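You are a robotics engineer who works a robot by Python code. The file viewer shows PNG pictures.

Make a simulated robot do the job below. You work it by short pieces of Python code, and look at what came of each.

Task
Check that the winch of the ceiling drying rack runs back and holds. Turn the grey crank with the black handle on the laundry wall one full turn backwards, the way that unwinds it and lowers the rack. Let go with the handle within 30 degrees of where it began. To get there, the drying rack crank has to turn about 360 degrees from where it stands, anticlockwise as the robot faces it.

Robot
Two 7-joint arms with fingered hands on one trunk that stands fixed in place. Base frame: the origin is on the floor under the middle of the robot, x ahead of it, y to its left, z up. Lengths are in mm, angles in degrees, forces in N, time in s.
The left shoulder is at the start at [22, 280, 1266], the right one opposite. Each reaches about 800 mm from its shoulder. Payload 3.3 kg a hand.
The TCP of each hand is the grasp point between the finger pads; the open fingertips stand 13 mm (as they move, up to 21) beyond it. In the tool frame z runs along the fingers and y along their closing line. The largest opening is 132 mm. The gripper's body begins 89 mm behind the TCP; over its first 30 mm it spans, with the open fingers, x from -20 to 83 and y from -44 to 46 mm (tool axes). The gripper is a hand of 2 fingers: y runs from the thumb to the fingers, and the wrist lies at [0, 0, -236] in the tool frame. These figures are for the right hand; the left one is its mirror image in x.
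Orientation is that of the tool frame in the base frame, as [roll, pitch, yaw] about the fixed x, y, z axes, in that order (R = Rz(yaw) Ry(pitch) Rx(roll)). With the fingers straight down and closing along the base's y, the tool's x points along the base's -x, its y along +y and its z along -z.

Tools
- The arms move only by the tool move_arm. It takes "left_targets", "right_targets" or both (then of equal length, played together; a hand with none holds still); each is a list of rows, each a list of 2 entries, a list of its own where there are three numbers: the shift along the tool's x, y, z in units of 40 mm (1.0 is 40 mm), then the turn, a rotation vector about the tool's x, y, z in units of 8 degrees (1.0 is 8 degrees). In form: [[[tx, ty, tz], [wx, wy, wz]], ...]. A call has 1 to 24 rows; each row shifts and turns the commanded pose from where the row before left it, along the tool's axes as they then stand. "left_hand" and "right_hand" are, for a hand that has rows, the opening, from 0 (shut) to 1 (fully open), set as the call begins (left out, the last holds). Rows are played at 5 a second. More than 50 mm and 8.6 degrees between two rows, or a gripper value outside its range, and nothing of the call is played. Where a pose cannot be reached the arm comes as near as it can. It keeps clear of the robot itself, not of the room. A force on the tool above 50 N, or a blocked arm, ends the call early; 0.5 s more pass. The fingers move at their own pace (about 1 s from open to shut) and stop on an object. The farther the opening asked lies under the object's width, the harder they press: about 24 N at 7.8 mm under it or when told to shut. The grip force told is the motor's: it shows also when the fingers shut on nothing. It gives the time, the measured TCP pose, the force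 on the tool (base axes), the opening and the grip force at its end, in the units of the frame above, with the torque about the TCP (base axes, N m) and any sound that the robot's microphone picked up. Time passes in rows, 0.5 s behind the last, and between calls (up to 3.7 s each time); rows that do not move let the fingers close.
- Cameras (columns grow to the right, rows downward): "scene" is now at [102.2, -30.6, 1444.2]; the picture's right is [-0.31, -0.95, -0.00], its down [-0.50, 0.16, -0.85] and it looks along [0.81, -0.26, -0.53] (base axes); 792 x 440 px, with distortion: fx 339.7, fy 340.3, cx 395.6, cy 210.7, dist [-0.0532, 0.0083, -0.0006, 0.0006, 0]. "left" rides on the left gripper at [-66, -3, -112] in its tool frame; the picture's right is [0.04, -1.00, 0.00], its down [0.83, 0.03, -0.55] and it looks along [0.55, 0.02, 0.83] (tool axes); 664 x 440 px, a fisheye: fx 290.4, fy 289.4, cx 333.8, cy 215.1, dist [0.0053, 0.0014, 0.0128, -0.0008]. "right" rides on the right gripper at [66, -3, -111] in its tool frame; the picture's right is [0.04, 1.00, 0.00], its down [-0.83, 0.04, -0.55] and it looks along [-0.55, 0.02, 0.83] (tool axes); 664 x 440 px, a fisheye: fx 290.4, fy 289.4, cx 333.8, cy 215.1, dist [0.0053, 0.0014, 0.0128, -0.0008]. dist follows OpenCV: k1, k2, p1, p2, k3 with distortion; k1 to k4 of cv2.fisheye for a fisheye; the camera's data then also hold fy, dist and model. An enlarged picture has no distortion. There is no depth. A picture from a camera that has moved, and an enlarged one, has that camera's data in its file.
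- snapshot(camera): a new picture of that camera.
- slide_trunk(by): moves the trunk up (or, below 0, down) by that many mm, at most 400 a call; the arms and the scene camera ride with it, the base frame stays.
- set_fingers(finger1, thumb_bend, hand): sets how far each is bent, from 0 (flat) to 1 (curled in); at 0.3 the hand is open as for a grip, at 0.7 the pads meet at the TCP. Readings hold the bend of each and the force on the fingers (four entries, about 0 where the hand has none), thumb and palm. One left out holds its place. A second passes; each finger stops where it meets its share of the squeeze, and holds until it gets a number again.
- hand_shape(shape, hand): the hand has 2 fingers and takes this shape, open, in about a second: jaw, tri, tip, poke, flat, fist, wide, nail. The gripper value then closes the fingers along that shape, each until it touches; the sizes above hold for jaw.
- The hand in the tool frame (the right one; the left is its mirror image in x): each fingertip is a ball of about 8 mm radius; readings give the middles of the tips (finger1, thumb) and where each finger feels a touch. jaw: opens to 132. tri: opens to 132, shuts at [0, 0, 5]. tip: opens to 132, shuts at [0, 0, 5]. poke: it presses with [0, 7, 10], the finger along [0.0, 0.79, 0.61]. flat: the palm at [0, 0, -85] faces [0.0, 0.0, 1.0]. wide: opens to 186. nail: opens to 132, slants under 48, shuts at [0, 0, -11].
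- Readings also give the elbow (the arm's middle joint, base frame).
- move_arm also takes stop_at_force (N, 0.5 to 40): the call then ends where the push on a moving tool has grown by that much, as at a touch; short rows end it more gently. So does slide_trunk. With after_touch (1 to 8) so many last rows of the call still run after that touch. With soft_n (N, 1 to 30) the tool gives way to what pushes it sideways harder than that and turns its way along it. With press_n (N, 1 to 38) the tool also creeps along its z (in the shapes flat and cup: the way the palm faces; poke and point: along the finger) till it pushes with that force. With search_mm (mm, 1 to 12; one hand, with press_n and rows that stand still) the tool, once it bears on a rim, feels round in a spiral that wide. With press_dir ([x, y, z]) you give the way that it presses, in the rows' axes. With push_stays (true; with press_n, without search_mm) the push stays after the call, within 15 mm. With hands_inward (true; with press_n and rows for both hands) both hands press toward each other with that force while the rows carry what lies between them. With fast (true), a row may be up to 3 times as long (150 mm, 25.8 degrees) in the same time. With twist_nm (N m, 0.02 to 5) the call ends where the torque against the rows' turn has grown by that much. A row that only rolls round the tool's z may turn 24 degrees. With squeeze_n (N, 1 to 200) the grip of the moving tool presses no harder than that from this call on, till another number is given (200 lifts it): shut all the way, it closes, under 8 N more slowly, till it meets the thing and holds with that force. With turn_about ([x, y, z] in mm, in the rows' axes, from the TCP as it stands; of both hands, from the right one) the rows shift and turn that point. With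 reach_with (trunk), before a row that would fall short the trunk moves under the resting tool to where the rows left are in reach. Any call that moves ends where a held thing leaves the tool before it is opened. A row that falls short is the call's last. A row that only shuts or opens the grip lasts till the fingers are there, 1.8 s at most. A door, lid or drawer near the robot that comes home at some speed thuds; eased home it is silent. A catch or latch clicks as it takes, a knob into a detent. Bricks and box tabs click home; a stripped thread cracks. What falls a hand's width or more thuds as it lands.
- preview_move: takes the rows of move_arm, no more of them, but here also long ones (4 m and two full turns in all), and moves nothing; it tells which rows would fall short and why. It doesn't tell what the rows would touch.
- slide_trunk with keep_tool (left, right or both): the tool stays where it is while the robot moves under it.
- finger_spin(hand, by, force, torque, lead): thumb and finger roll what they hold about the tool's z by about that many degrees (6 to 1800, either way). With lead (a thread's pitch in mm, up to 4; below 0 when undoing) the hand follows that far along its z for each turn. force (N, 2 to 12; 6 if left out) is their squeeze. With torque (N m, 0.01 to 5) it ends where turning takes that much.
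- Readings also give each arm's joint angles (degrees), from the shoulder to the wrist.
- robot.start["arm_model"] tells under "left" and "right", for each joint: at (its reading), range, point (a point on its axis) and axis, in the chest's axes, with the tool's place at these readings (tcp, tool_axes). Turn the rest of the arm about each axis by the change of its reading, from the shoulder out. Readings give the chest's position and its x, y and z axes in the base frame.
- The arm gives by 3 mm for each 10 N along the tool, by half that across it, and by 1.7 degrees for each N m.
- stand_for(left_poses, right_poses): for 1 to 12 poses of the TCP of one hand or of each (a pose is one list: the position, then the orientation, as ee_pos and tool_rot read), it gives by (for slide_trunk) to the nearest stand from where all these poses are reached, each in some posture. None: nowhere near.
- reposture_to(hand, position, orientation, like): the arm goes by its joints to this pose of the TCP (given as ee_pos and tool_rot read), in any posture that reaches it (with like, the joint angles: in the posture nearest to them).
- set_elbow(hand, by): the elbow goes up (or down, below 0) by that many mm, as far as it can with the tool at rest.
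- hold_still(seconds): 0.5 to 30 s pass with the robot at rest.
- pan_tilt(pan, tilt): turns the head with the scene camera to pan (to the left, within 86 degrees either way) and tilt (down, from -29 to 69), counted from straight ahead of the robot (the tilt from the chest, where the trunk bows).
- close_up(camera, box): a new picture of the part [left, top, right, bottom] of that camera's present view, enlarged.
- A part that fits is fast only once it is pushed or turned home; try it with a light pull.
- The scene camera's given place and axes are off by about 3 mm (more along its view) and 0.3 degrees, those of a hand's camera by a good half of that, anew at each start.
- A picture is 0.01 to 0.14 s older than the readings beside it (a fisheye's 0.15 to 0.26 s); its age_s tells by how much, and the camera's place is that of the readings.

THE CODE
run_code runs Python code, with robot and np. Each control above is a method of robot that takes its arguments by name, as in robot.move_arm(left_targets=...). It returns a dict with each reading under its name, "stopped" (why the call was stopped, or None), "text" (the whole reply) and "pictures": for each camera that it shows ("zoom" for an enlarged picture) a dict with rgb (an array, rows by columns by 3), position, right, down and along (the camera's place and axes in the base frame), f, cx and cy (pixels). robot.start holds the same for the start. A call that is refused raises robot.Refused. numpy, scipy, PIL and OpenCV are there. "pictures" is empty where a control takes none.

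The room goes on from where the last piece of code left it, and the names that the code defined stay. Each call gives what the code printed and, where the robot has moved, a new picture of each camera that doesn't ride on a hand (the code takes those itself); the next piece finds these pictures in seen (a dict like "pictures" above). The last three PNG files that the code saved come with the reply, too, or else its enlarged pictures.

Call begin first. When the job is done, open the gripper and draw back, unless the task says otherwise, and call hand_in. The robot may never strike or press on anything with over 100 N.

Request:
begin()

```text
The code runs in /workdir/runs/start0.
t: 0.0
left_ee_pos: [284.4, -19.5, 1375.8]
left_tool_rot: [179.9, -0.1, -179.9]
left_wrist_force: [-0.1, 0.0, -0.7]
left_moment: [0.01, 0.0, 0.02]
left_opening: 131.8
left_finger_force: 0.0
left_shape: jaw
left_bend: [0.3, 0.3]
left_finger forces: [0.1, 0.1, 0.0, 0.0, 0.0, 0.1]
left_fingertips: [[-0.1, 74.8, 4.6], [-0.1, -74.9, 4.9]]
left_joint angles: [167.2, -19.4, -134.5, 53.0, -14.2, 104.1, -55.2]
left_elbow: [106.5, 165.8, 1526.2]
right_ee_pos: [313.4, -456.9, 1212.3]
right_tool_rot: [180.0, -0.2, -180.0]
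right_wrist_force: [-0.5, -0.1, 0.5]
right_moment: [-0.03, 0.0, -0.01]
right_opening: 131.8
right_finger_force: 0.1
right_shape: jaw
right_bend: [0.3, 0.3]
right_finger forces: [0.1, 0.0, 0.1, 0.0, 0.1, 0.0]
right_fingertips: [[-0.4, 74.5, 4.9], [0.0, -74.4, 4.3]]
right_joint angles: [-7.8, 146.6, 10.5, 99.2, -72.5, 53.8, 28.2]
right_elbow: [86.5, -436.6, 1504.5]
trunk travel left (down, up): [-548.0, 213.0]
chest position: [4.6, -2.7, 1265.2]
chest axes: [[0.9999, 0.0004, -0.0133], [-0.0004, 1.0, 0.0021], [0.0133, -0.0021, 0.9999]]
head pan, tilt: [-17.9, 31.8]
at 0 s; pictures: scene
```

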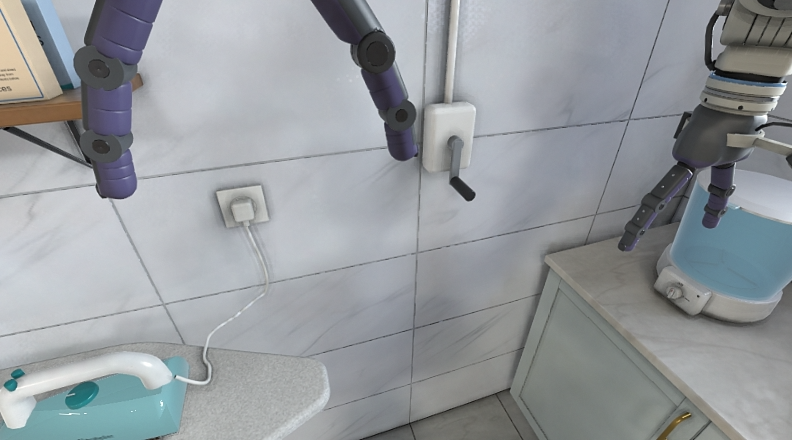

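```python
from PIL import Image
import json
print(robot.start.keys())
print(robot.start['arm_model'])
p=robot.start['pictures']['scene']
print({k:v for k,v in p.items() if k!='rgb'})
z=robot.close_up(camera='scene',box=[400,90,510,220])
print(z['text'])
Image.fromarray(z['pictures']['zoom']['rgb']).save('z.png')
for c in ['left','right']:
    s=robot.snapshot(camera=c)
    print({k:v for k,v in s['pictures'][c].items() if k!='rgb'})
    Image.fromarray(s['pictures'][c]['rgb']).save(c+'.png')
```

```text
dict_keys(['stopped', 'text', 't', 'left_ee_pos', 'left_tool_rot', 'left_wrist_force', 'left_moment', 'left_opening', 'left_finger_force', 'left_shape', 'left_bend', 'left_finger forces', 'left_fingertips', 'left_joint angles', 'left_elbow', 'right_ee_pos', 'right_tool_rot', 'right_wrist_force', 'right_moment', 'right_opening', 'right_finger_force', 'right_shape', 'right_bend', 'right_finger forces', 'right_fingertips', 'right_joint angles', 'right_elbow', 'trunk travel left (down, up)', 'chest position', 'chest axes', 'head pan, tilt', 'pictures', 'arm_model'])
{'left': {'at': [167.16, -19.41, -134.48, 52.98, -14.23, 104.14, -55.24], 'range': [[-66.0, 170.0], [-23.0, 147.0], [-147.0, 147.0], [2.0, 144.0], [-84.0, 84.0], [-115.0, 115.0], [-172.0, 172.0]], 'point': [[17.0, 216.8, 0.5], [17.0, 282.9, 0.3], [35.1, 254.0, 80.8], [95.3, 167.6, 257.6], [213.7, 25.7, 334.0], [269.9, -13.3, 352.2], [270.7, -13.5, 297.2]], 'axis': [[0.0, -1.0, 0.0021], [-0.9755, 0.0005, 0.2199], [-0.2074, 0.3303, -0.9208], [0.7472, 0.661, 0.0688], [0.2145, -0.1419, -0.9664], [0.5696, 0.8219, 0.0058], [-0.0141, 0.0028, 0.9999]], 'slides': [False, False, False, False, False, False, False], 'tcp': [273.2, -14.0, 115.9], 'tool_axes': [[-0.9999, -0.0006, -0.0141], [-0.0006, 1.0, -0.0028], [0.0141, -0.0028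, -0.9999]]}, 'right': {'at': [-7.81, 146.64, 10.46, 99.16, -72.49, 53.84, 28.23], 'range': [[-66.0, 170.0], [-23.0, 147.0], [-147.0, 147.0], [2.0, 144.0], [-84.0, 84.0], [-115.0, 115.0], [-172.0, 172.0]], 'point': [[17.0, -211.5, 1.4], [17.0, -277.5, 1.5], [26.7, -325.4, 73.9], [77.4, -432.9, 242.0], [274.6, -400.6, 232.5], [302.2, -451.1, 191.3], [303.0, -451.3, 136.3]], 'axis': [[0.0, -1.0, 0.0021], [-0.9911, 0.0003, 0.1335], [0.1115, -0.5481, 0.8289], [-0.1078, 0.8225, 0.5584], [0.2673, -0.517, 0.8132], [0.8808, 0.4734, 0.0114], [0.0148, -0.0033, -0.9999]], 'slides': [False, False, False, False, False, False, False], 'tcp': [305.7, -451.9, -45.0], 'tool_axes': [[-0.9999, -0.0004, -0.0148], [-0.0004, 1.0, -0.0033], [0.0148, -0.0033, -0.9999]]}}
{'position': array([ 102.2,  -30.6, 1444.2]), 'right': array([-0.3073, -0.9516, -0.0013]), 'down': array([-0.5032,  0.1637, -0.8485]), 'along': array([ 0.8077, -0.2601, -0.5292]), 'f': 339.7, 'cx': 395.6, 'cy': 210.7, 'fy': 340.3, 'dist': array([-0.0532,  0.0083, -0.0006,  0.0006,  0.    ]), 'model': 'radial', 'age_s': 0.091}
3.36 times; it has an f, cx and cy of its own
{'position': array([ 347.6,  -23. , 1488.8]), 'right': array([-0.0412, -0.9991, -0.0027]), 'down': array([-0.832 ,  0.0328,  0.5539]), 'along': array([-0.5533,  0.0251, -0.8326]), 'f': 290.4, 'cx': 333.8, 'cy': 215.1, 'fy': 289.4, 'dist': array([ 0.0053,  0.0014,  0.0128, -0.0008]), 'model': 'fisheye', 'age_s': 0.206}
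{'position': array([ 247.5, -459.7, 1322.9]), 'right': array([-4.140e-02,  9.991e-01,  9.000e-04]), 'down': array([0.8335, 0.0341, 0.5514]), 'along': array([ 0.5509,  0.0236, -0.8342]), 'f': 290.4, 'cx': 333.8, 'cy': 215.1, 'fy': 289.4, 'dist': array([ 0.0053,  0.0014,  0.0128, -0.0008]), 'model': 'fisheye', 'age_s': 0.164}
at 0 s; pictures: z.png, left.png, right.png
```

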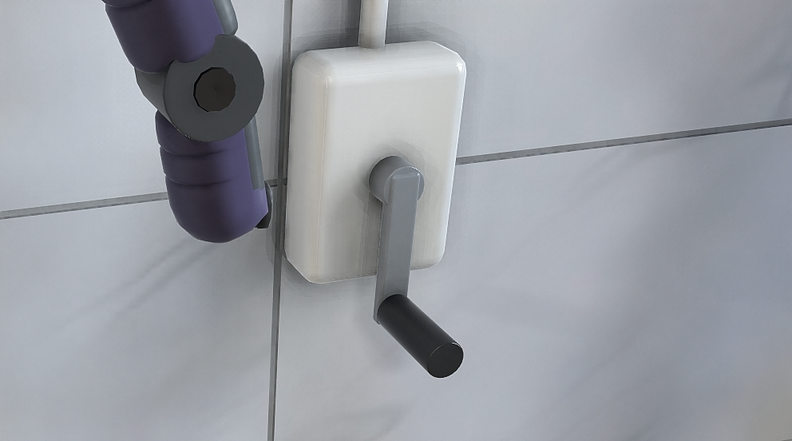

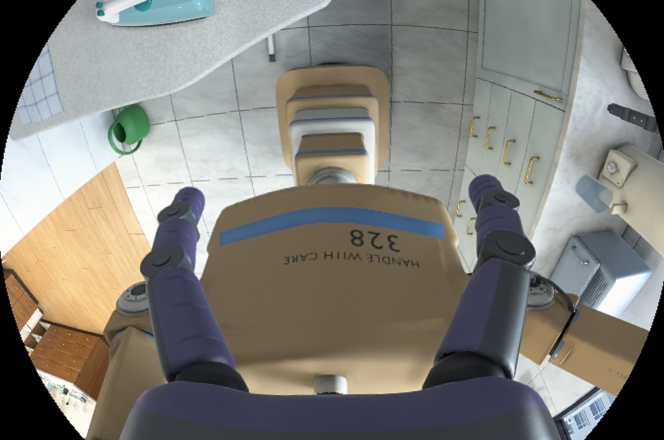

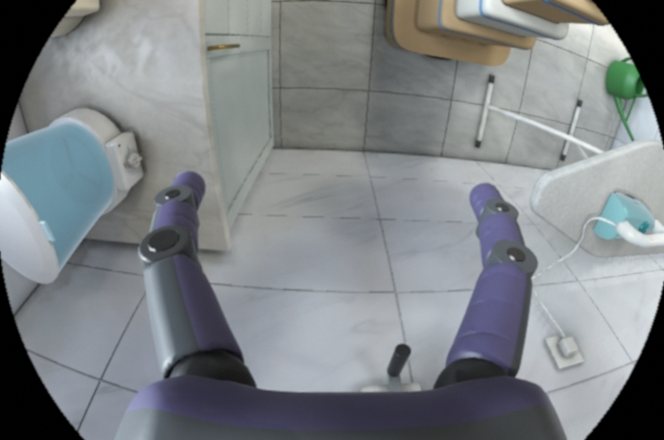

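```python
import cv2
from scipy.spatial.transform import Rotation as Rot
np.set_printoptions(precision=2,suppress=True)
def ray(p,u,v):
    K=np.array([[p['f'],0,p['cx']],[0,p.get('fy',p['f']),p['cy']],[0,0,1.]])
    pt=np.array([[[u,v]]],float)
    m=p.get('model')
    if m=='fisheye': xy=cv2.fisheye.undistortPoints(pt,K,np.array(p['dist']))[0,0]
    elif m=='radial': xy=cv2.undistortPoints(pt,K,np.array(p['dist']))[0,0]
    else: xy=np.array([(u-p['cx'])/K[0,0],(v-p['cy'])/K[1,1]])
    d=np.array(p['right'])*xy[0]+np.array(p['down'])*xy[1]+np.array(p['along'])
    return np.array(p['position'],float),d/np.linalg.norm(d)
def proj(p,X):
    d=np.array(X,float)-p['position']
    c=np.array([d@p['right'],d@p['down'],d@p['along']])
    K=np.array([[p['f'],0,p['cx']],[0,p.get('fy',p['f']),p['cy']],[0,0,1.]])
    m=p.get('model')
    if m=='fisheye': return cv2.fisheye.projectPoints(c.reshape(1,1,3),np.zeros(3),np.zeros(3),K,np.array(p['dist']))[0][0,0]
    if m=='radial': return cv2.projectPoints(c.reshape(1,1,3),np.zeros(3),np.zeros(3),K,np.array(p['dist']))[0][0,0]
    return np.array([K[0,0]*c[0]/c[2]+p['cx'],K[1,1]*c[1]/c[2]+p['cy']])
def tri(rays):
    A=np.zeros((3,3));b=np.zeros(3)
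    for o,d in rays:
        M=np.eye(3)-np.outer(d,d);A+=M;b+=M@o
    X=np.linalg.solve(A,b)
    return X,[round(float(np.linalg.norm(np.cross(X-o,d))),1) for o,d in rays]
Z0=z['pictures']['zoom']; print({k:v for k,v in Z0.items() if k!='rgb'})
R0=s['pictures']['right']
print(tri([ray(Z0,445,360),ray(R0,403,350)]))
P0=robot.start['pictures']['scene']
# floor line
for uv in [(360,438),(510,390)]:
    o,d=ray(P0,*uv); print(o-d*o[2]/d[2])
for uv in [(275,149),(365,152),(520,162)]:
    o,d=ray(R0,*uv); print(o-d*o[2]/d[2])
print('counter corner',tri([ray(P0,546,257),ray(R0,230,249)]))
print('plug',tri([ray(P0,243,210),ray(R0,569,347)]))
zr=robot.close_up(camera='right',box=[350,320,450,400])
Image.fromarray(zr['pictures']['zoom']['rgb']).save('zr.png')
r=robot.pan_tilt(pan=-18,tilt=-29)
Image.fromarray(robot.snapshot(camera='scene')['pictures']['scene']['rgb']).save('up.png')
r=robot.pan_tilt(pan=-50,tilt=30)
```

```text
{'position': array([ 102.2,  -30.6, 1444.2]), 'right': array([-0.31, -0.95, -0.  ]), 'down': array([-0.5 ,  0.16, -0.85]), 'along': array([ 0.81, -0.26, -0.53]), 'f': 1141.0, 'cx': 194.3, 'cy': 409.2, 'age_s': 0.091}
(array([ 608.03, -346.73, 1117.24]), [0.2, 0.2])
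[747.41 -89.68   0.  ]
[ 733.74 -761.19    0.  ]
[ 745.67 -724.66    0.  ]
[ 746.71 -286.18    0.  ]
[719.93 608.02   0.  ]
counter corner (array([ 708.57, -699.21,  792.99]), [0.9, 0.9])
plug (array([ 721.11,   81.37, 1102.19]), [1.7, 1.7])
at 3 s; pictures: scene, zr.png, up.png
```

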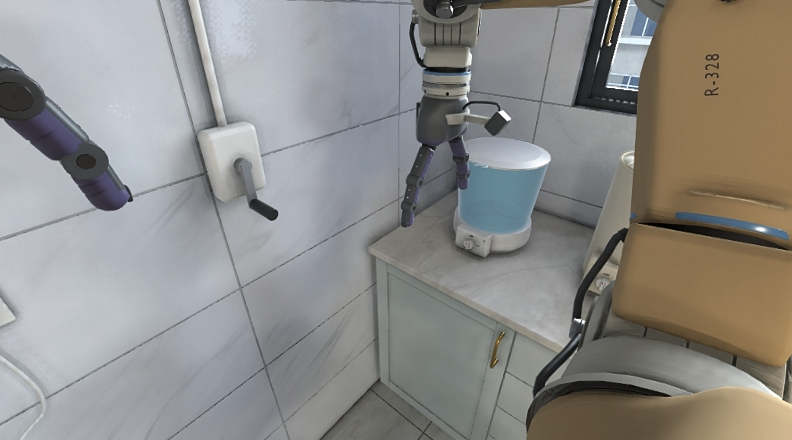

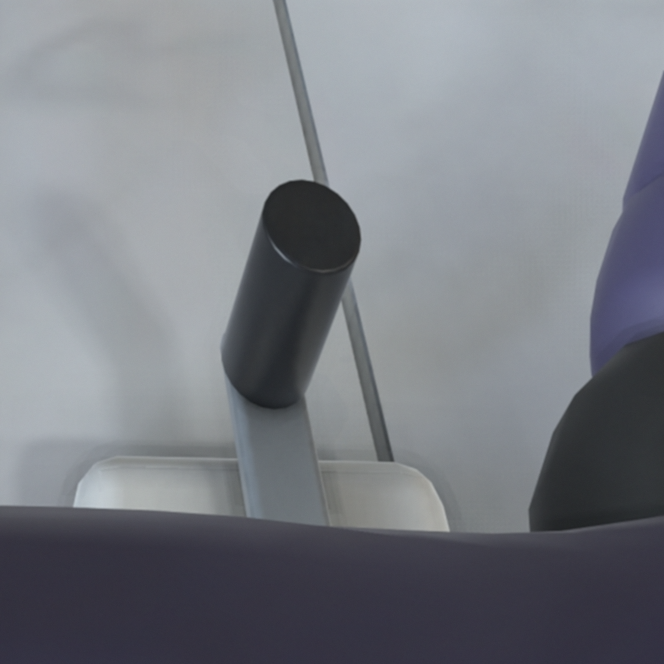

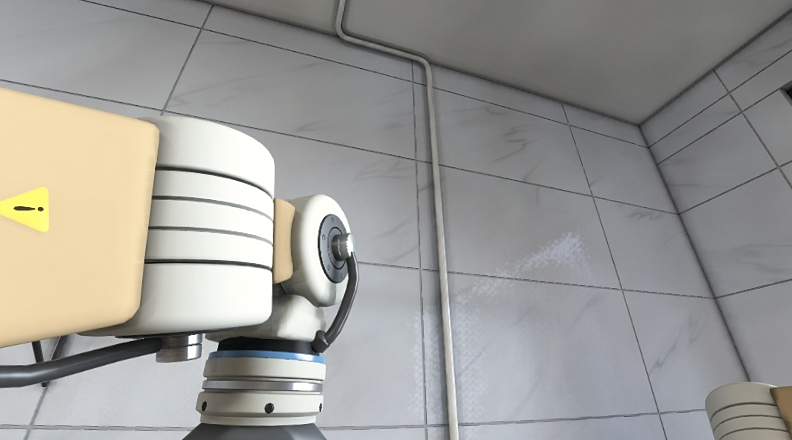

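```python
for i,(pn,tl) in enumerate([(40,-29),(85,-29),(50,25)]):
    r=robot.pan_tilt(pan=pn,tilt=tl)
    Image.fromarray(robot.snapshot(camera='scene')['pictures']['scene']['rgb']).save(f'up{i}.png')
r=robot.pan_tilt(pan=-25,tilt=25)
```

```text
at 10 s; pictures: scene, up0.png, up1.png, up2.png
```

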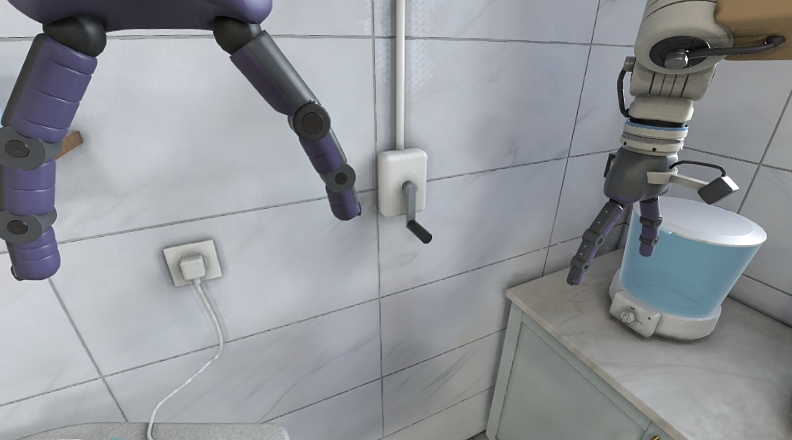

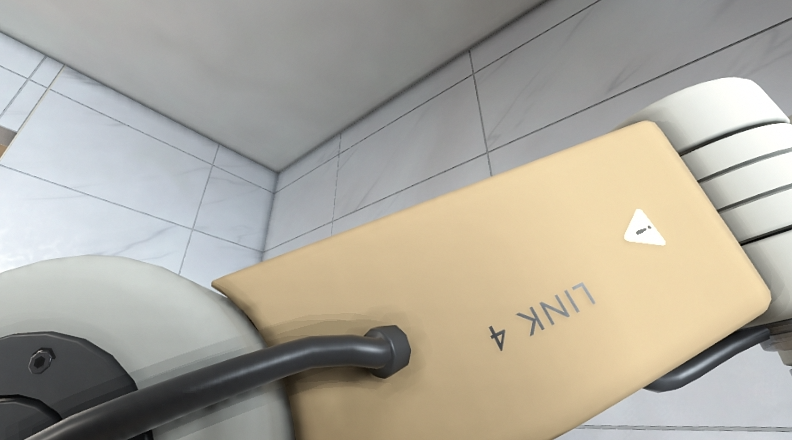

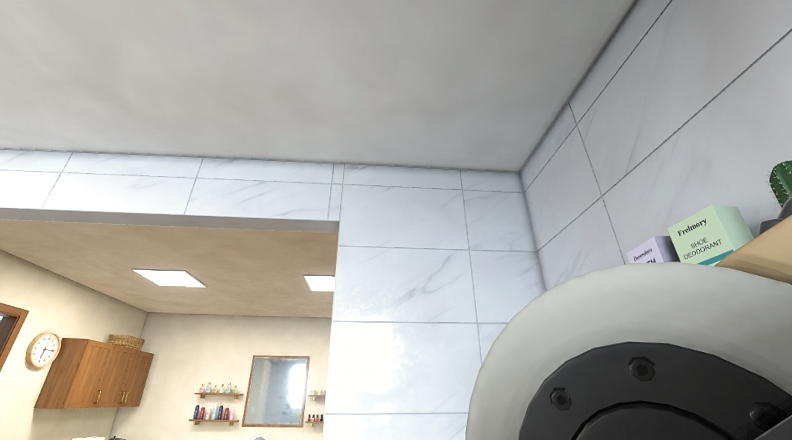

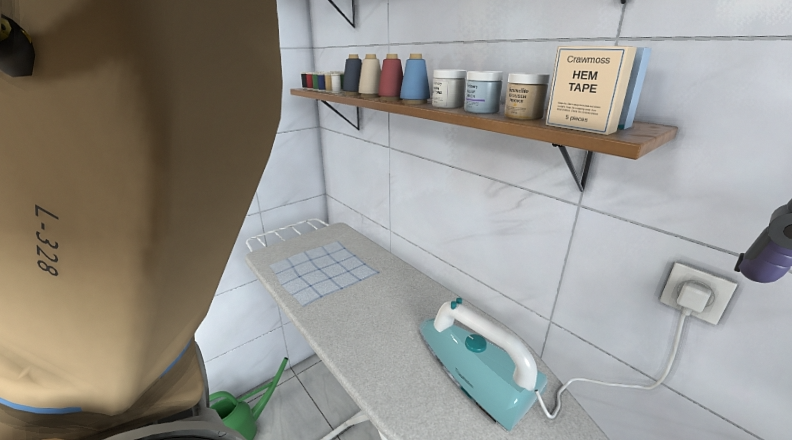

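```python
def Rm(rpy): return Rot.from_euler('xyz',rpy,degrees=True).as_matrix()
def rpy(R): return Rot.from_matrix(R).as_euler('xyz',degrees=True)
def pose(r,h='right'): return np.array(r[h+'_ee_pos'],float),Rm(r[h+'_tool_rot'])
def rows_for(p,R,targets):
    rows=[]
    for p2,R2 in targets:
        rows.append([(R.T@(np.array(p2)-p)/40).tolist(),(Rot.from_matrix(R.T@R2).as_rotvec(degrees=True)/8).tolist()])
        p,R=np.array(p2,float),R2
    return rows
def interp(p,R,p2,R2,step=25,ang=6):
    rv=Rot.from_matrix(R.T@R2).as_rotvec()
    n=int(max(1,np.ceil(np.linalg.norm(np.array(p2)-p)/step),np.ceil(np.degrees(np.linalg.norm(rv))/ang)))
    return [(p+(np.array(p2)-p)*k/n,R@Rot.from_rotvec(rv*k/n).as_matrix()) for k in range(1,n+1)]
p,R=pose(r)
Rdown=np.array([[0,0,-1],[0,1,0],[1,0,0.]]).T
for roll in [0,45,90,135,180,-45,-90,-135]:
    Rt=Rdown@Rot.from_euler('z',roll,degrees=True).as_matrix()
    T=[(np.array([500,-346,1150.]),Rt),(np.array([640,-346,1117.]),Rt)]
    for a in range(20,361,20):
        T.append((np.array([640,-346-85*np.sin(np.radians(a)),1202-85*np.cos(np.radians(a))]),Rt))
    try:
        pv=robot.preview_move(right_targets=rows_for(p,R,T))
        print(roll,pv['text'])
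    except robot.Refused as e: print(roll,e)
```

```text
0 right hand would fall short: row 1, 2, 3, 17, 18, 19, 20 (row 1: joint 1, 5 at its end (1 is at the shoulder); short by 14.0 mm and 6.0 degrees; another posture of the arm reaches the last pose; with reach_with the robot looks for a place from which the rows are in reach)
right fingertips at the last pose, as now bent (base frame): [[644.0, -271.0, 1121.0], [644.0, -419.0, 1121.0]]
45 every row is in reach
right fingertips at the last pose, as now bent (base frame): [[644.0, -293.0, 1173.0], [644.0, -397.0, 1068.0]]
90 every row is in reach
right fingertips at the last pose, as now bent (base frame): [[644.0, -345.0, 1195.0], [644.0, -345.0, 1047.0]]
135 every row is in reach
right fingertips at the last pose, as now bent (base frame): [[644.0, -397.0, 1173.0], [644.0, -293.0, 1068.0]]
180 right hand would fall short: row 1, 2, 3, 4, 5, 6, 7, 8, 9, 10, 11, 12, 13, 14, 15, 16, 17, 18, 19, 20 (row 1: joint 2, 5 at its end (1 is at the shoulder); short by 197.0 mm and 156.0 degrees; another posture of the arm reaches the last pose; with reach_with the robot looks for a place from which the rows are in reach)
right fingertips at the last pose, as now bent (base frame): [[644.0, -419.0, 1121.0], [644.0, -271.0, 1121.0]]
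-45 right hand would fall short: row 1, 2, 3, 17, 18, 19, 20 (row 1: joint 2, 4 at its end (1 is at the shoulder); short by 87.0 mm and 39.0 degrees; another posture of the arm reaches the last pose; with reach_with the robot looks for a place from which the rows are in reach)
right fingertips at the last pose, as now bent (base frame): [[644.0, -293.0, 1068.0], [644.0, -397.0, 1173.0]]
-90 right hand would fall short: row 1, 2, 3, 4, 5, 6, 7, 8, 9, 10, 11, 12, 13, 14, 15, 16, 17, 18, 19, 20 (row 1: joint 2, 4 at its end (1 is at the shoulder); short by 100.0 mm and 53.0 degrees; another posture of the arm reaches the last pose; with reach_with the robot looks for a place from which the rows are in reach)
right fingertips at the last pose, as now bent (base frame): [[644.0, -345.0, 1047.0], [644.0, -345.0, 1195.0]]
-135 right hand would fall short: row 1, 2, 3, 17, 18, 19, 20 (row 1: joint 2, 5 at its end (1 is at the shoulder); short by 135.0 mm and 89.0 degrees; another posture of the arm reaches the last pose; with reach_with the robot looks for a place from which the rows are in reach)
right fingertips at the last pose, as now bent (base frame): [[644.0, -397.0, 1068.0], [644.0, -293.0, 1173.0]]
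at 10 s; pictures: scene
```

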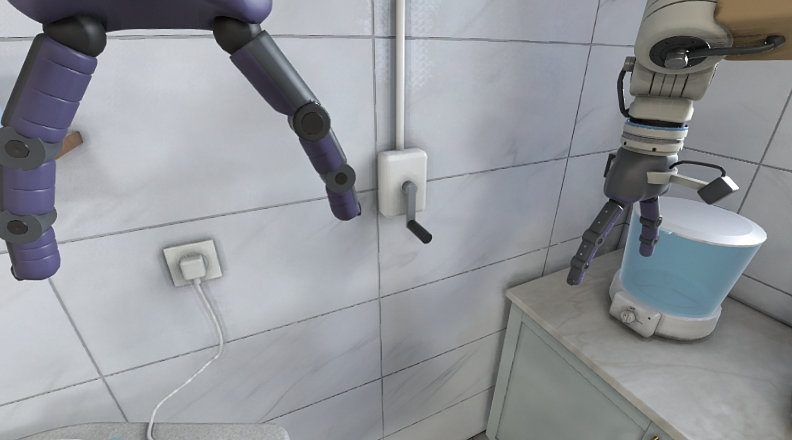

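```python
Rg=Rdown@Rot.from_euler('z',90,degrees=True).as_matrix()
def show(r):
    print('t',r['t'],'stopped',r['stopped'])
    for k in ['ee_pos','tool_rot','wrist_force','moment','opening','finger_force','finger forces','fingertips','joint angles','elbow']:
        print('  ',k,r['right_'+k])
def snap(c,name=None):
    pp=robot.snapshot(camera=c)['pictures'][c]
    if name: Image.fromarray(pp['rgb']).save(name)
    return pp
p,R=pose(r)
T=interp(p,R,np.array([500,-346,1170.]),Rg,step=25,ang=6)
print(len(T))
rows=rows_for(p,R,T)
pv=robot.preview_move(right_targets=rows); print(pv['text'])
if 'every row' in pv['text']:
    r=robot.move_arm(right_targets=rows); print(r['text'])
    Ra=snap('right','r.png')
```

```text
21
every row is in reach
right fingertips at the last pose, as now bent (base frame): [[504.0, -345.0, 1247.0], [504.0, -345.0, 1099.0]]
t: 15.7
left_ee_pos: [284.2, -19.4, 1375.9]
left_tool_rot: [179.9, -0.1, -179.9]
left_wrist_force: [0.2, -0.4, 0.2]
left_moment: [-0.02, 0.0, 0.01]
left_opening: 131.8
left_finger_force: 0.0
left_shape: jaw
left_bend: [0.3, 0.3]
left_finger forces: [0.0, 0.0, 0.0, 0.1, 0.0, 0.1]
left_fingertips: [[-0.1, 74.8, 4.6], [-0.1, -74.9, 4.9]]
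left_joint angles: [166.9, -19.7, -134.7, 52.0, -13.8, 104.8, -54.8]
left_elbow: [106.7, 159.4, 1520.3]
right_ee_pos: [498.2, -344.3, 1172.9]
right_tool_rot: [89.9, 0.1, 89.8]
right_wrist_force: [-0.4, -0.6, 0.2]
right_moment: [-0.05, 0.04, 0.0]
right_opening: 131.8
right_finger_force: 0.1
right_shape: jaw
right_bend: [0.3, 0.3]
right_finger forces: [0.0, 0.0, 0.0, 0.0, 0.1, 0.1]
right_fingertips: [[-0.4, 74.5, 4.9], [0.0, -74.4, 4.3]]
right_joint angles: [6.1, 11.5, 17.9, 136.5, -28.8, -48.2, 31.9]
right_elbow: [75.6, -345.7, 984.0]
right joints allow a turn about the tool's z of: [140.0, -200.0]
trunk travel left (down, up): [-548.0, 213.0]
chest position: [5.2, -2.0, 1263.1]
chest axes: [[0.9999, 0.0001, -0.0134], [0.0, 1.0, 0.0016], [0.0134, -0.0016, 0.9999]]
head pan, tilt: [-24.9, 25.0]
at 16 s; pictures: scene, r.png
```

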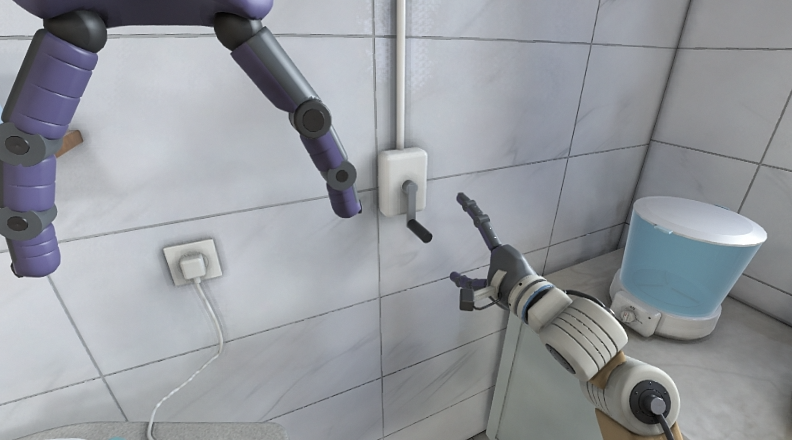

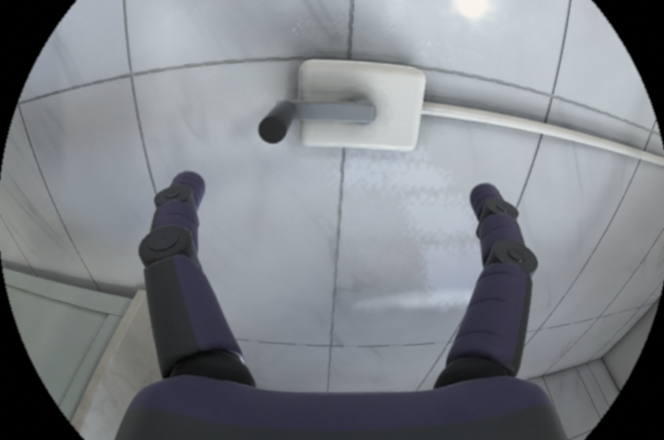

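```python
def zoom(c,box,name=None):
    pp=robot.close_up(camera=c,box=box)['pictures']['zoom']
    if name: Image.fromarray(pp['rgb']).save(name)
    return pp
r=robot.hold_still(seconds=0.5); show(r)
Z1=zoom('right',[245,45,435,165],'z1.png')
Z2=zoom('scene',[355,140,465,250],'z2.png')
print(Z1['rgb'].shape,Z2['rgb'].shape)
```

```text
t 16.2 stopped None
   ee_pos [498.3, -344.3, 1172.9]
   tool_rot [89.9, 0.1, 89.8]
   wrist_force [0.8, 0.6, -0.2]
   moment [-0.01, -0.02, 0.03]
   opening 131.8
   finger_force 0.0
   finger forces [0.1, 0.1, 0.0, 0.0, 0.1, 0.0]
   fingertips [[-0.4, 74.5, 4.9], [0.0, -74.4, 4.3]]
   joint angles [6.2, 11.5, 17.9, 136.4, -28.8, -48.2, 31.9]
   elbow [75.6, -345.7, 984.0]
(664, 664, 3) (441, 792, 3)
at 16 s; pictures: scene, z1.png, z2.png
```

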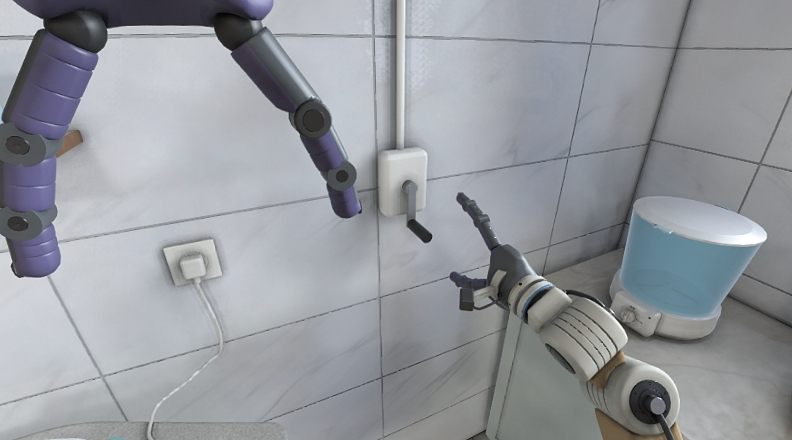

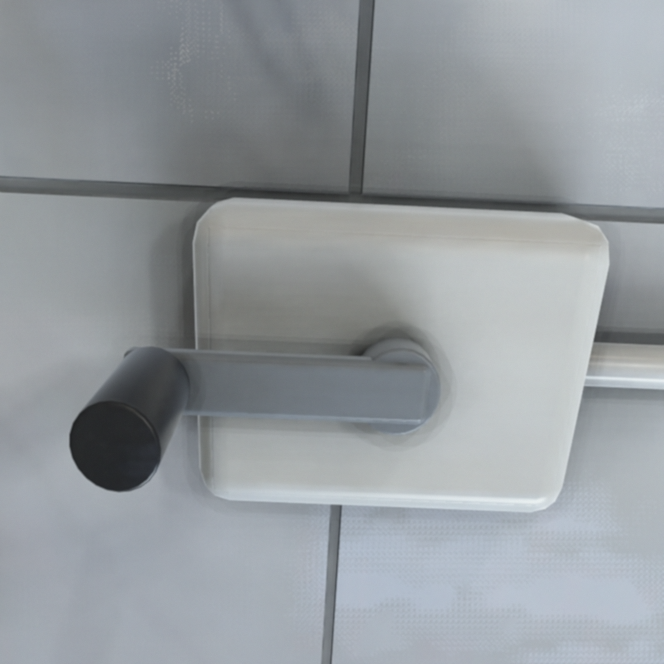

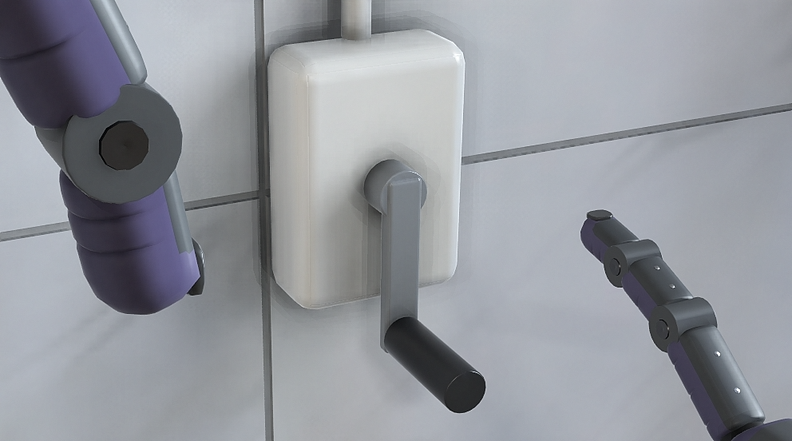

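```python
ZR=zr['pictures']['zoom']
tip,e=tri([ray(Z1,115,446),ray(Z2,465,392),ray(Z0,445,360),ray(ZR,312,226)]);print('tip',tip,e)
print('tip hand only',tri([ray(Z1,115,446),ray(ZR,312,226)]))
print('hub',tri([ray(Z1,397,391),ray(Z2,402,192)]))
print('armL',tri([ray(Z1,430,367),ray(Z2,391,182)]))
print('armR',tri([ray(Z1,425,420),ray(Z2,419,179)]))
print('handle base',tri([ray(Z1,152,386),ray(Z2,402,337),ray(ZR,265,368)]))
def onx(p,u,v,x):
    o,d=ray(p,u,v); return o+d*(x-o[0])/d[0]
for x in [670,675,680,685,690]:
    print(x,onx(Z1,397,391,x),onx(Z2,402,192,x))
print(np.linalg.norm(onx(Z1,69,446,tip[0])-onx(Z1,161,446,tip[0])))
def circ(c,rad,n=60): return [np.array(c)+rad*np.array([0,np.cos(a),np.sin(a)]) for a in np.linspace(0,2*np.pi,n)]
def overlay(p,curves,name,sc=1):
    im=np.ascontiguousarray(p['rgb']).copy()
    for cv in curves:
        for X in cv:
            u,v=proj(p,X); cv2.circle(im,(int(round(u)),int(round(v))),1,(255,0,0),-1)
    Image.fromarray(im).save(name)
hub=tri([ray(Z1,397,391),ray(Z2,402,192)])[0]
cs=[circ(tip,12,30),circ([672,tip[1],tip[2]],12,30),circ(hub,16,30)]
overlay(Z1,cs,'o1.png');overlay(Z2,cs,'o2.png');overlay(ZR,cs,'o3.png')
```

```text
tip [ 605.4  -345.41 1120.43] [3.9, 1.8, 1.6, 2.0]
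tip hand only (array([ 605.74, -346.28, 1122.07]), [2.5, 2.5])
hub (array([ 672.65, -343.56, 1201.35]), [0.8, 0.8])
armL (array([ 667.37, -334.59, 1210.15]), [1.0, 1.0])
armR (array([ 665.41, -349.81, 1210.09]), [1.3, 1.3])
handle base (array([ 672.72, -345.95, 1120.62]), [3.0, 3.2, 1.5])
670 [ 670.   -343.65 1201.43] [ 670.   -341.38 1202.25]
675 [ 675.   -344.84 1201.99] [ 675.   -344.02 1200.04]
680 [ 680.   -346.03 1202.54] [ 680.   -346.65 1197.84]
685 [ 685.   -347.21 1203.1 ] [ 685.   -349.29 1195.63]
690 [ 690.   -348.4  1203.65] [ 690.   -351.92 1193.43]
23.238199963516422
at 16 s; pictures: o1.png, o2.png, o3.png
```

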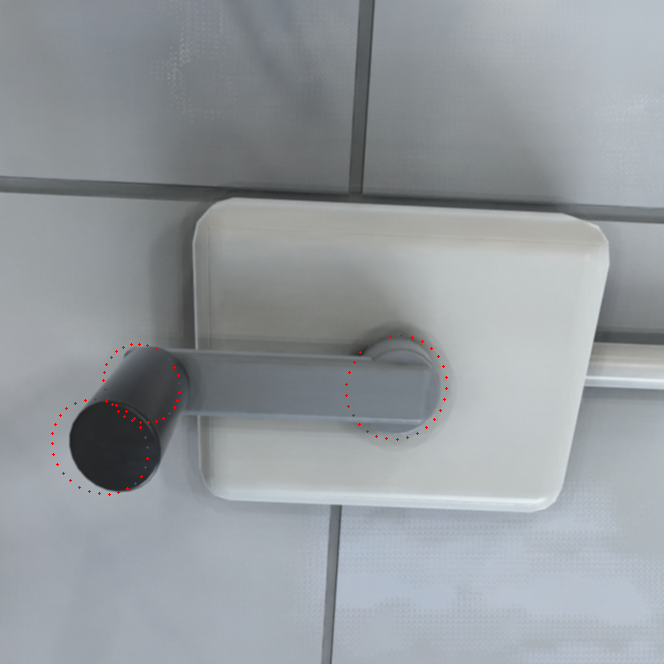

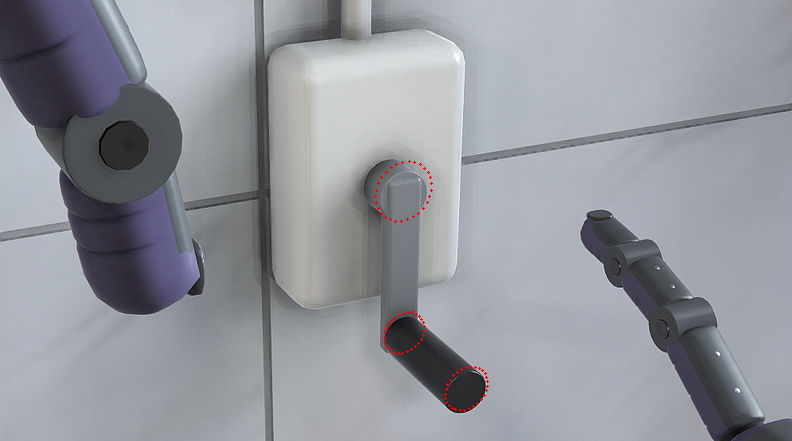

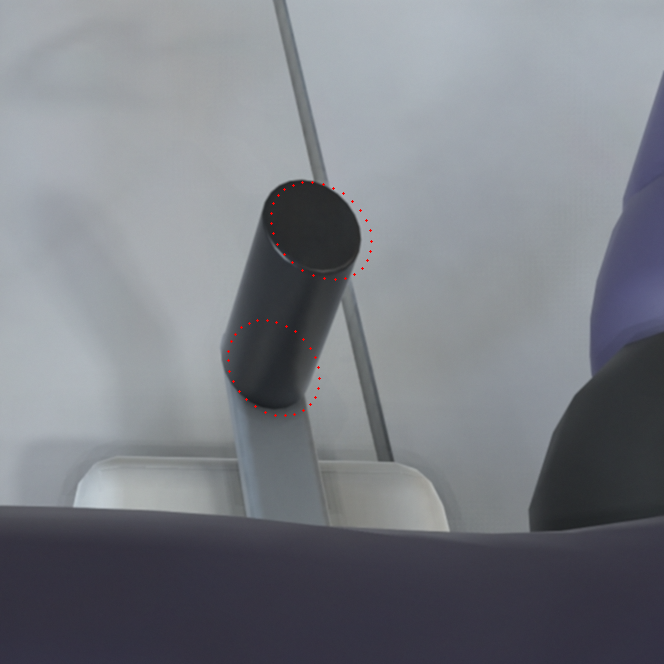

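```python
def goto(p2,R2=None,step=25,**kw):
    global r
    p,R=pose(r)
    if R2 is None: R2=Rg
    T=interp(p,R,np.array(p2,float),R2,step=step,ang=6)
    r=robot.move_arm(right_targets=rows_for(p,R,T),**kw)
    print('->',r['right_ee_pos'],r['right_tool_rot'],r['right_wrist_force'],r['stopped'])
    return r
V=[]
for i,pp in enumerate([(550,-400,1160),(550,-345,1230),(550,-345,1121)]):
    goto(pp); r=robot.hold_still(seconds=0.6)
    sp=snap('right')
    pts=np.array([proj(sp,X) for X in [tip,hub]])
    c=pts.mean(0); h=max(np.abs(pts[0]-pts[1]).max()/2+35,60)
    V.append(zoom('right',[int(c[0]-h),int(max(0,c[1]-h)),int(c[0]+h),int(c[1]+h)],f'v{i}.png'))
    print([proj(V[-1],X) for X in [tip,hub]])
```

```text
-> [549.8, -399.9, 1159.2] [89.8, 0.0, 89.9] [0.5, 0.1, -0.2] None
[array([154.14, 325.56]), array([523.1 , 315.37])]
-> [550.2, -343.5, 1231.1] [89.9, 0.1, 89.9] [0.6, -0.4, 0.0] None
[array([218.54, 431.13]), array([576.38, 361.14])]
-> [551.8, -345.0, 1121.7] [89.9, -0.5, 90.2] [0.0, -0.1, 0.6] None
[array([137.26, 422.89]), array([480.83, 320.42])]
at 22 s; pictures: scene, v0.png, v1.png, v2.png
```

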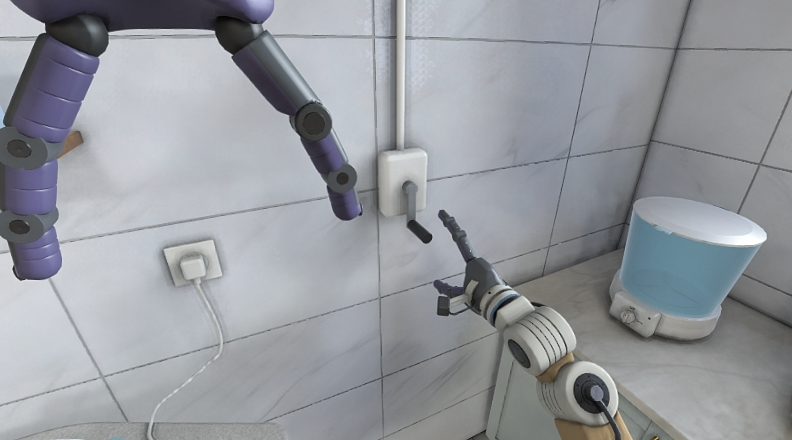

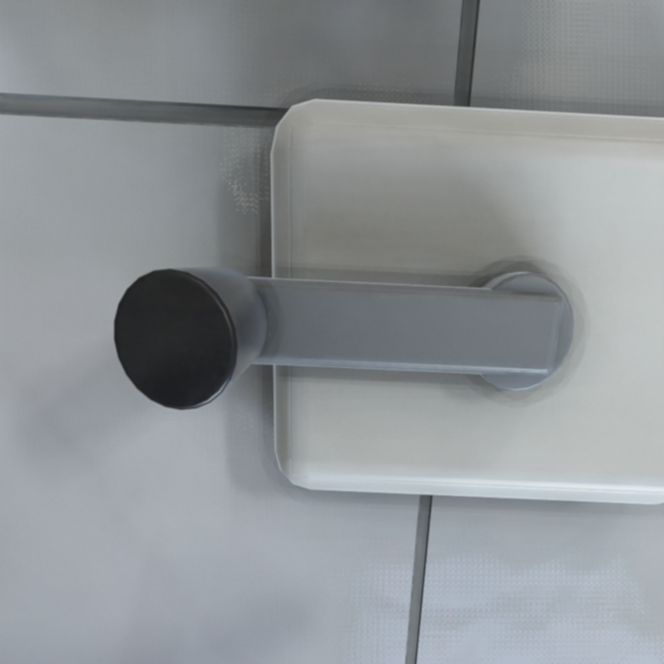

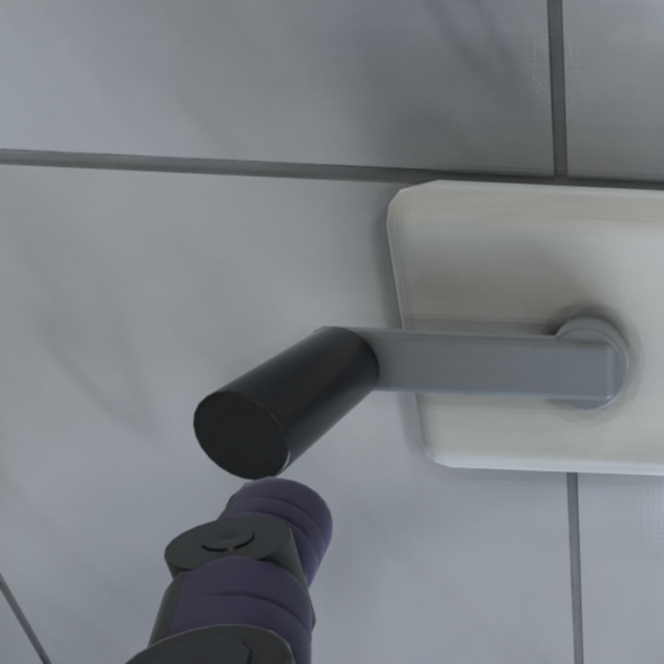

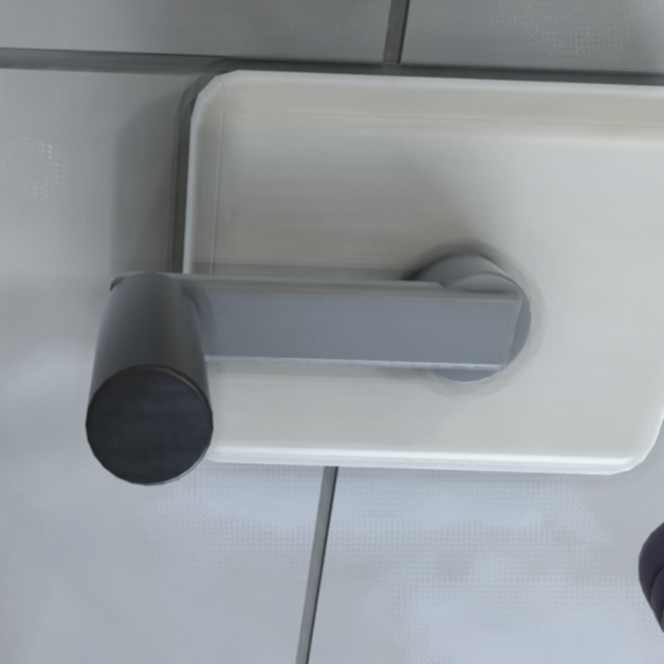

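```python
tip2,e=tri([ray(V[0],173,338),ray(V[1],241,434),ray(V[2],149,425),ray(Z1,115,446)]);print(tip2,e)
hub2,e=tri([ray(V[0],519,330),ray(V[1],584,368),ray(V[2],473,327),ray(Z1,397,391)]);print(hub2,e)
print('armL',tri([ray(V[0],560,297),ray(V[1],613,347),ray(V[2],519,297),ray(Z1,430,367)]))
print('armR',tri([ray(V[0],549,371),ray(V[1],611,396),ray(V[2],504,366),ray(Z1,425,420)]))
cs=[circ(tip2,11.5,30),circ([668,tip2[1],tip2[2]],11.5,30),circ(hub2,14,30)]
for i in range(3): overlay(V[i],cs,f'o{i}.png')
```

```text
[ 610.57 -347.45 1122.84] [0.2, 0.5, 0.4, 1.1]
[ 681.25 -347.33 1202.72] [0.2, 0.8, 0.2, 1.0]
armL (array([ 681.33, -339.63, 1212.48]), [0.5, 1.2, 0.4, 1.2])
armR (array([ 680.09, -356.31, 1212.35]), [0.4, 0.7, 0.3, 1.4])
at 22 s; pictures: o0.png, o1.png, o2.png
```

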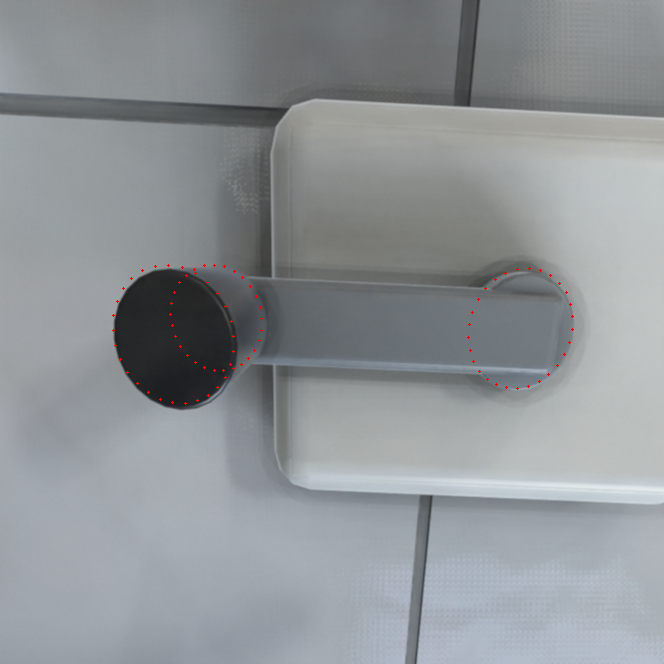

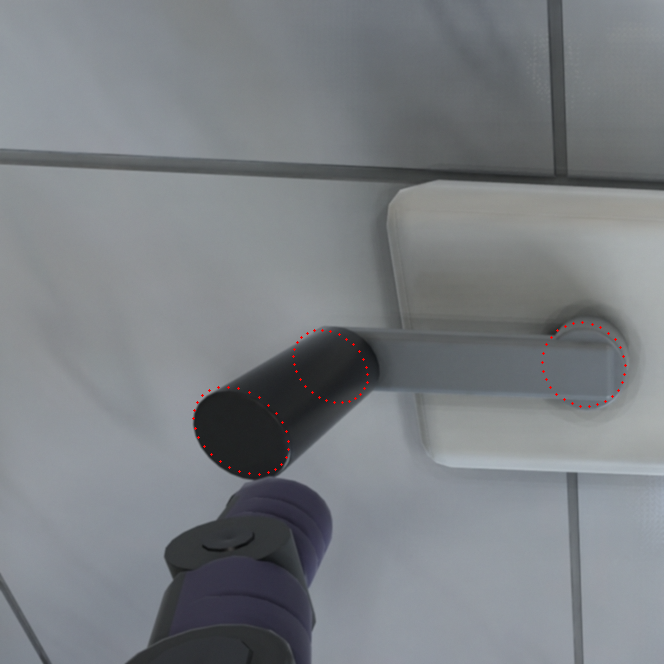

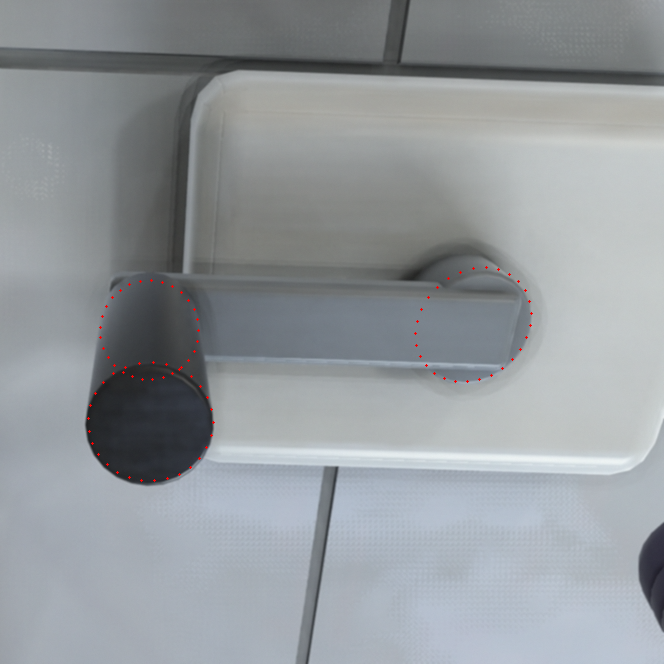

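```python
C=np.array([640,-347.3,1202.7]); RAD=80.
def cp(a,x=None):
    q=C+RAD*np.array([0,-np.sin(np.radians(a)),-np.cos(np.radians(a))])
    if x is not None: q[0]=x
    return q
p,R=pose(r)
for roll0,roll1 in [(90,90),(200,-100),(180,-90)]:
    RR=lambda a: Rdown@Rot.from_euler('z',roll0+(roll1-roll0)*a/360,degrees=True).as_matrix()
    T=[(cp(0,580),RR(0))]+[(cp(a),RR(a)) for a in range(0,361,20)]
    print(roll0,roll1,robot.preview_move(right_targets=rows_for(p,R,T))['text'])
goto(cp(0,585),right_hand=0.5)
goto(cp(0,640),step=12,stop_at_force=6)
r=robot.hold_still(seconds=0.5);show(r)
G0=snap('right','r.png'); zoom('scene',[355,140,505,300],'z2.png');
```

```text
90 90 every row is in reach
right fingertips at the last pose, as now bent (base frame): [[644.0, -349.0, 1196.0], [644.0, -349.0, 1048.0]]
200 -100 every row is in reach
right fingertips at the last pose, as now bent (base frame): [[644.0, -362.0, 1049.0], [644.0, -336.0, 1195.0]]
180 -90 every row is in reach
right fingertips at the last pose, as now bent (base frame): [[644.0, -349.0, 1048.0], [644.0, -349.0, 1196.0]]
-> [585.0, -349.0, 1123.9] [90.3, 0.0, 90.2] [-0.1, -0.1, 0.2] None
-> [639.3, -348.7, 1121.4] [90.0, 0.0, 89.9] [0.3, -0.5, -0.3] None
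t 26.8 stopped None
   ee_pos [639.2, -348.8, 1121.4]
   tool_rot [90.0, 0.0, 89.9]
   wrist_force [0.2, 0.6, -0.5]
   moment [0.0, 0.02, -0.01]
   opening 65.8
   finger_force 0.0
   finger forces [0.1, 0.0, 0.0, 0.1, 0.0, 0.1]
   fingertips [[0.2, 40.9, 4.4], [0.3, -42.4, 5.1]]
   joint angles [22.9, 7.9, 8.1, 98.2, -12.1, -30.0, 10.2]
   elbow [158.2, -323.4, 1009.4]
at 27 s; pictures: scene, r.png, z2.png
```

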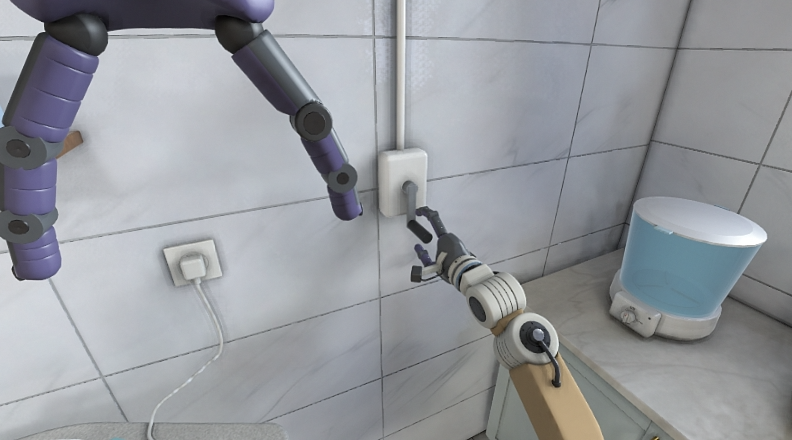

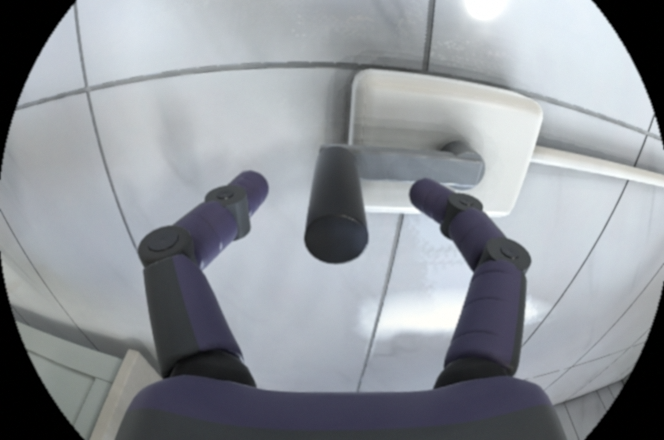

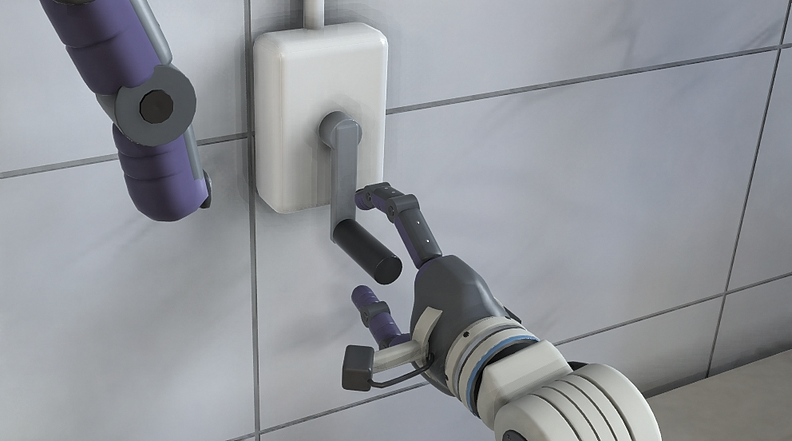

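```python
def RR(roll): return Rdown@Rot.from_euler('z',roll,degrees=True).as_matrix()
goto(cp(0,640),RR(180),stop_at_force=6)
r=robot.hold_still(seconds=0.6);show(r)
G1=snap('right','r.png'); ZG=zoom('right',[230,120,450,290],'z1.png')
ft=[pose(r)[0]+pose(r)[1]@np.array(f) for f in r['right_fingertips']]
overlay(ZG,[circ(tip2,11.5,30),circ([675,tip2[1],tip2[2]],11.5,30),ft],'z1.png')
```

```text
-> [639.3, -347.1, 1120.8] [84.1, -89.8, 95.9] [0.1, -0.4, 0.8] None
t 31.0 stopped None
   ee_pos [639.3, -347.1, 1120.8]
   tool_rot [85.3, -89.6, 94.6]
   wrist_force [0.0, -0.5, 0.4]
   moment [0.03, 0.0, -0.02]
   opening 65.8
   finger_force 0.0
   finger forces [0.0, 0.0, 0.0, 0.0, 0.0, 0.0]
   fingertips [[0.2, 40.9, 4.4], [0.3, -42.4, 5.1]]
   joint angles [29.3, -12.1, 32.2, 97.7, -27.7, -34.6, 79.8]
   elbow [179.0, -235.1, 1027.6]
at 31 s; pictures: scene, r.png, z1.png
```

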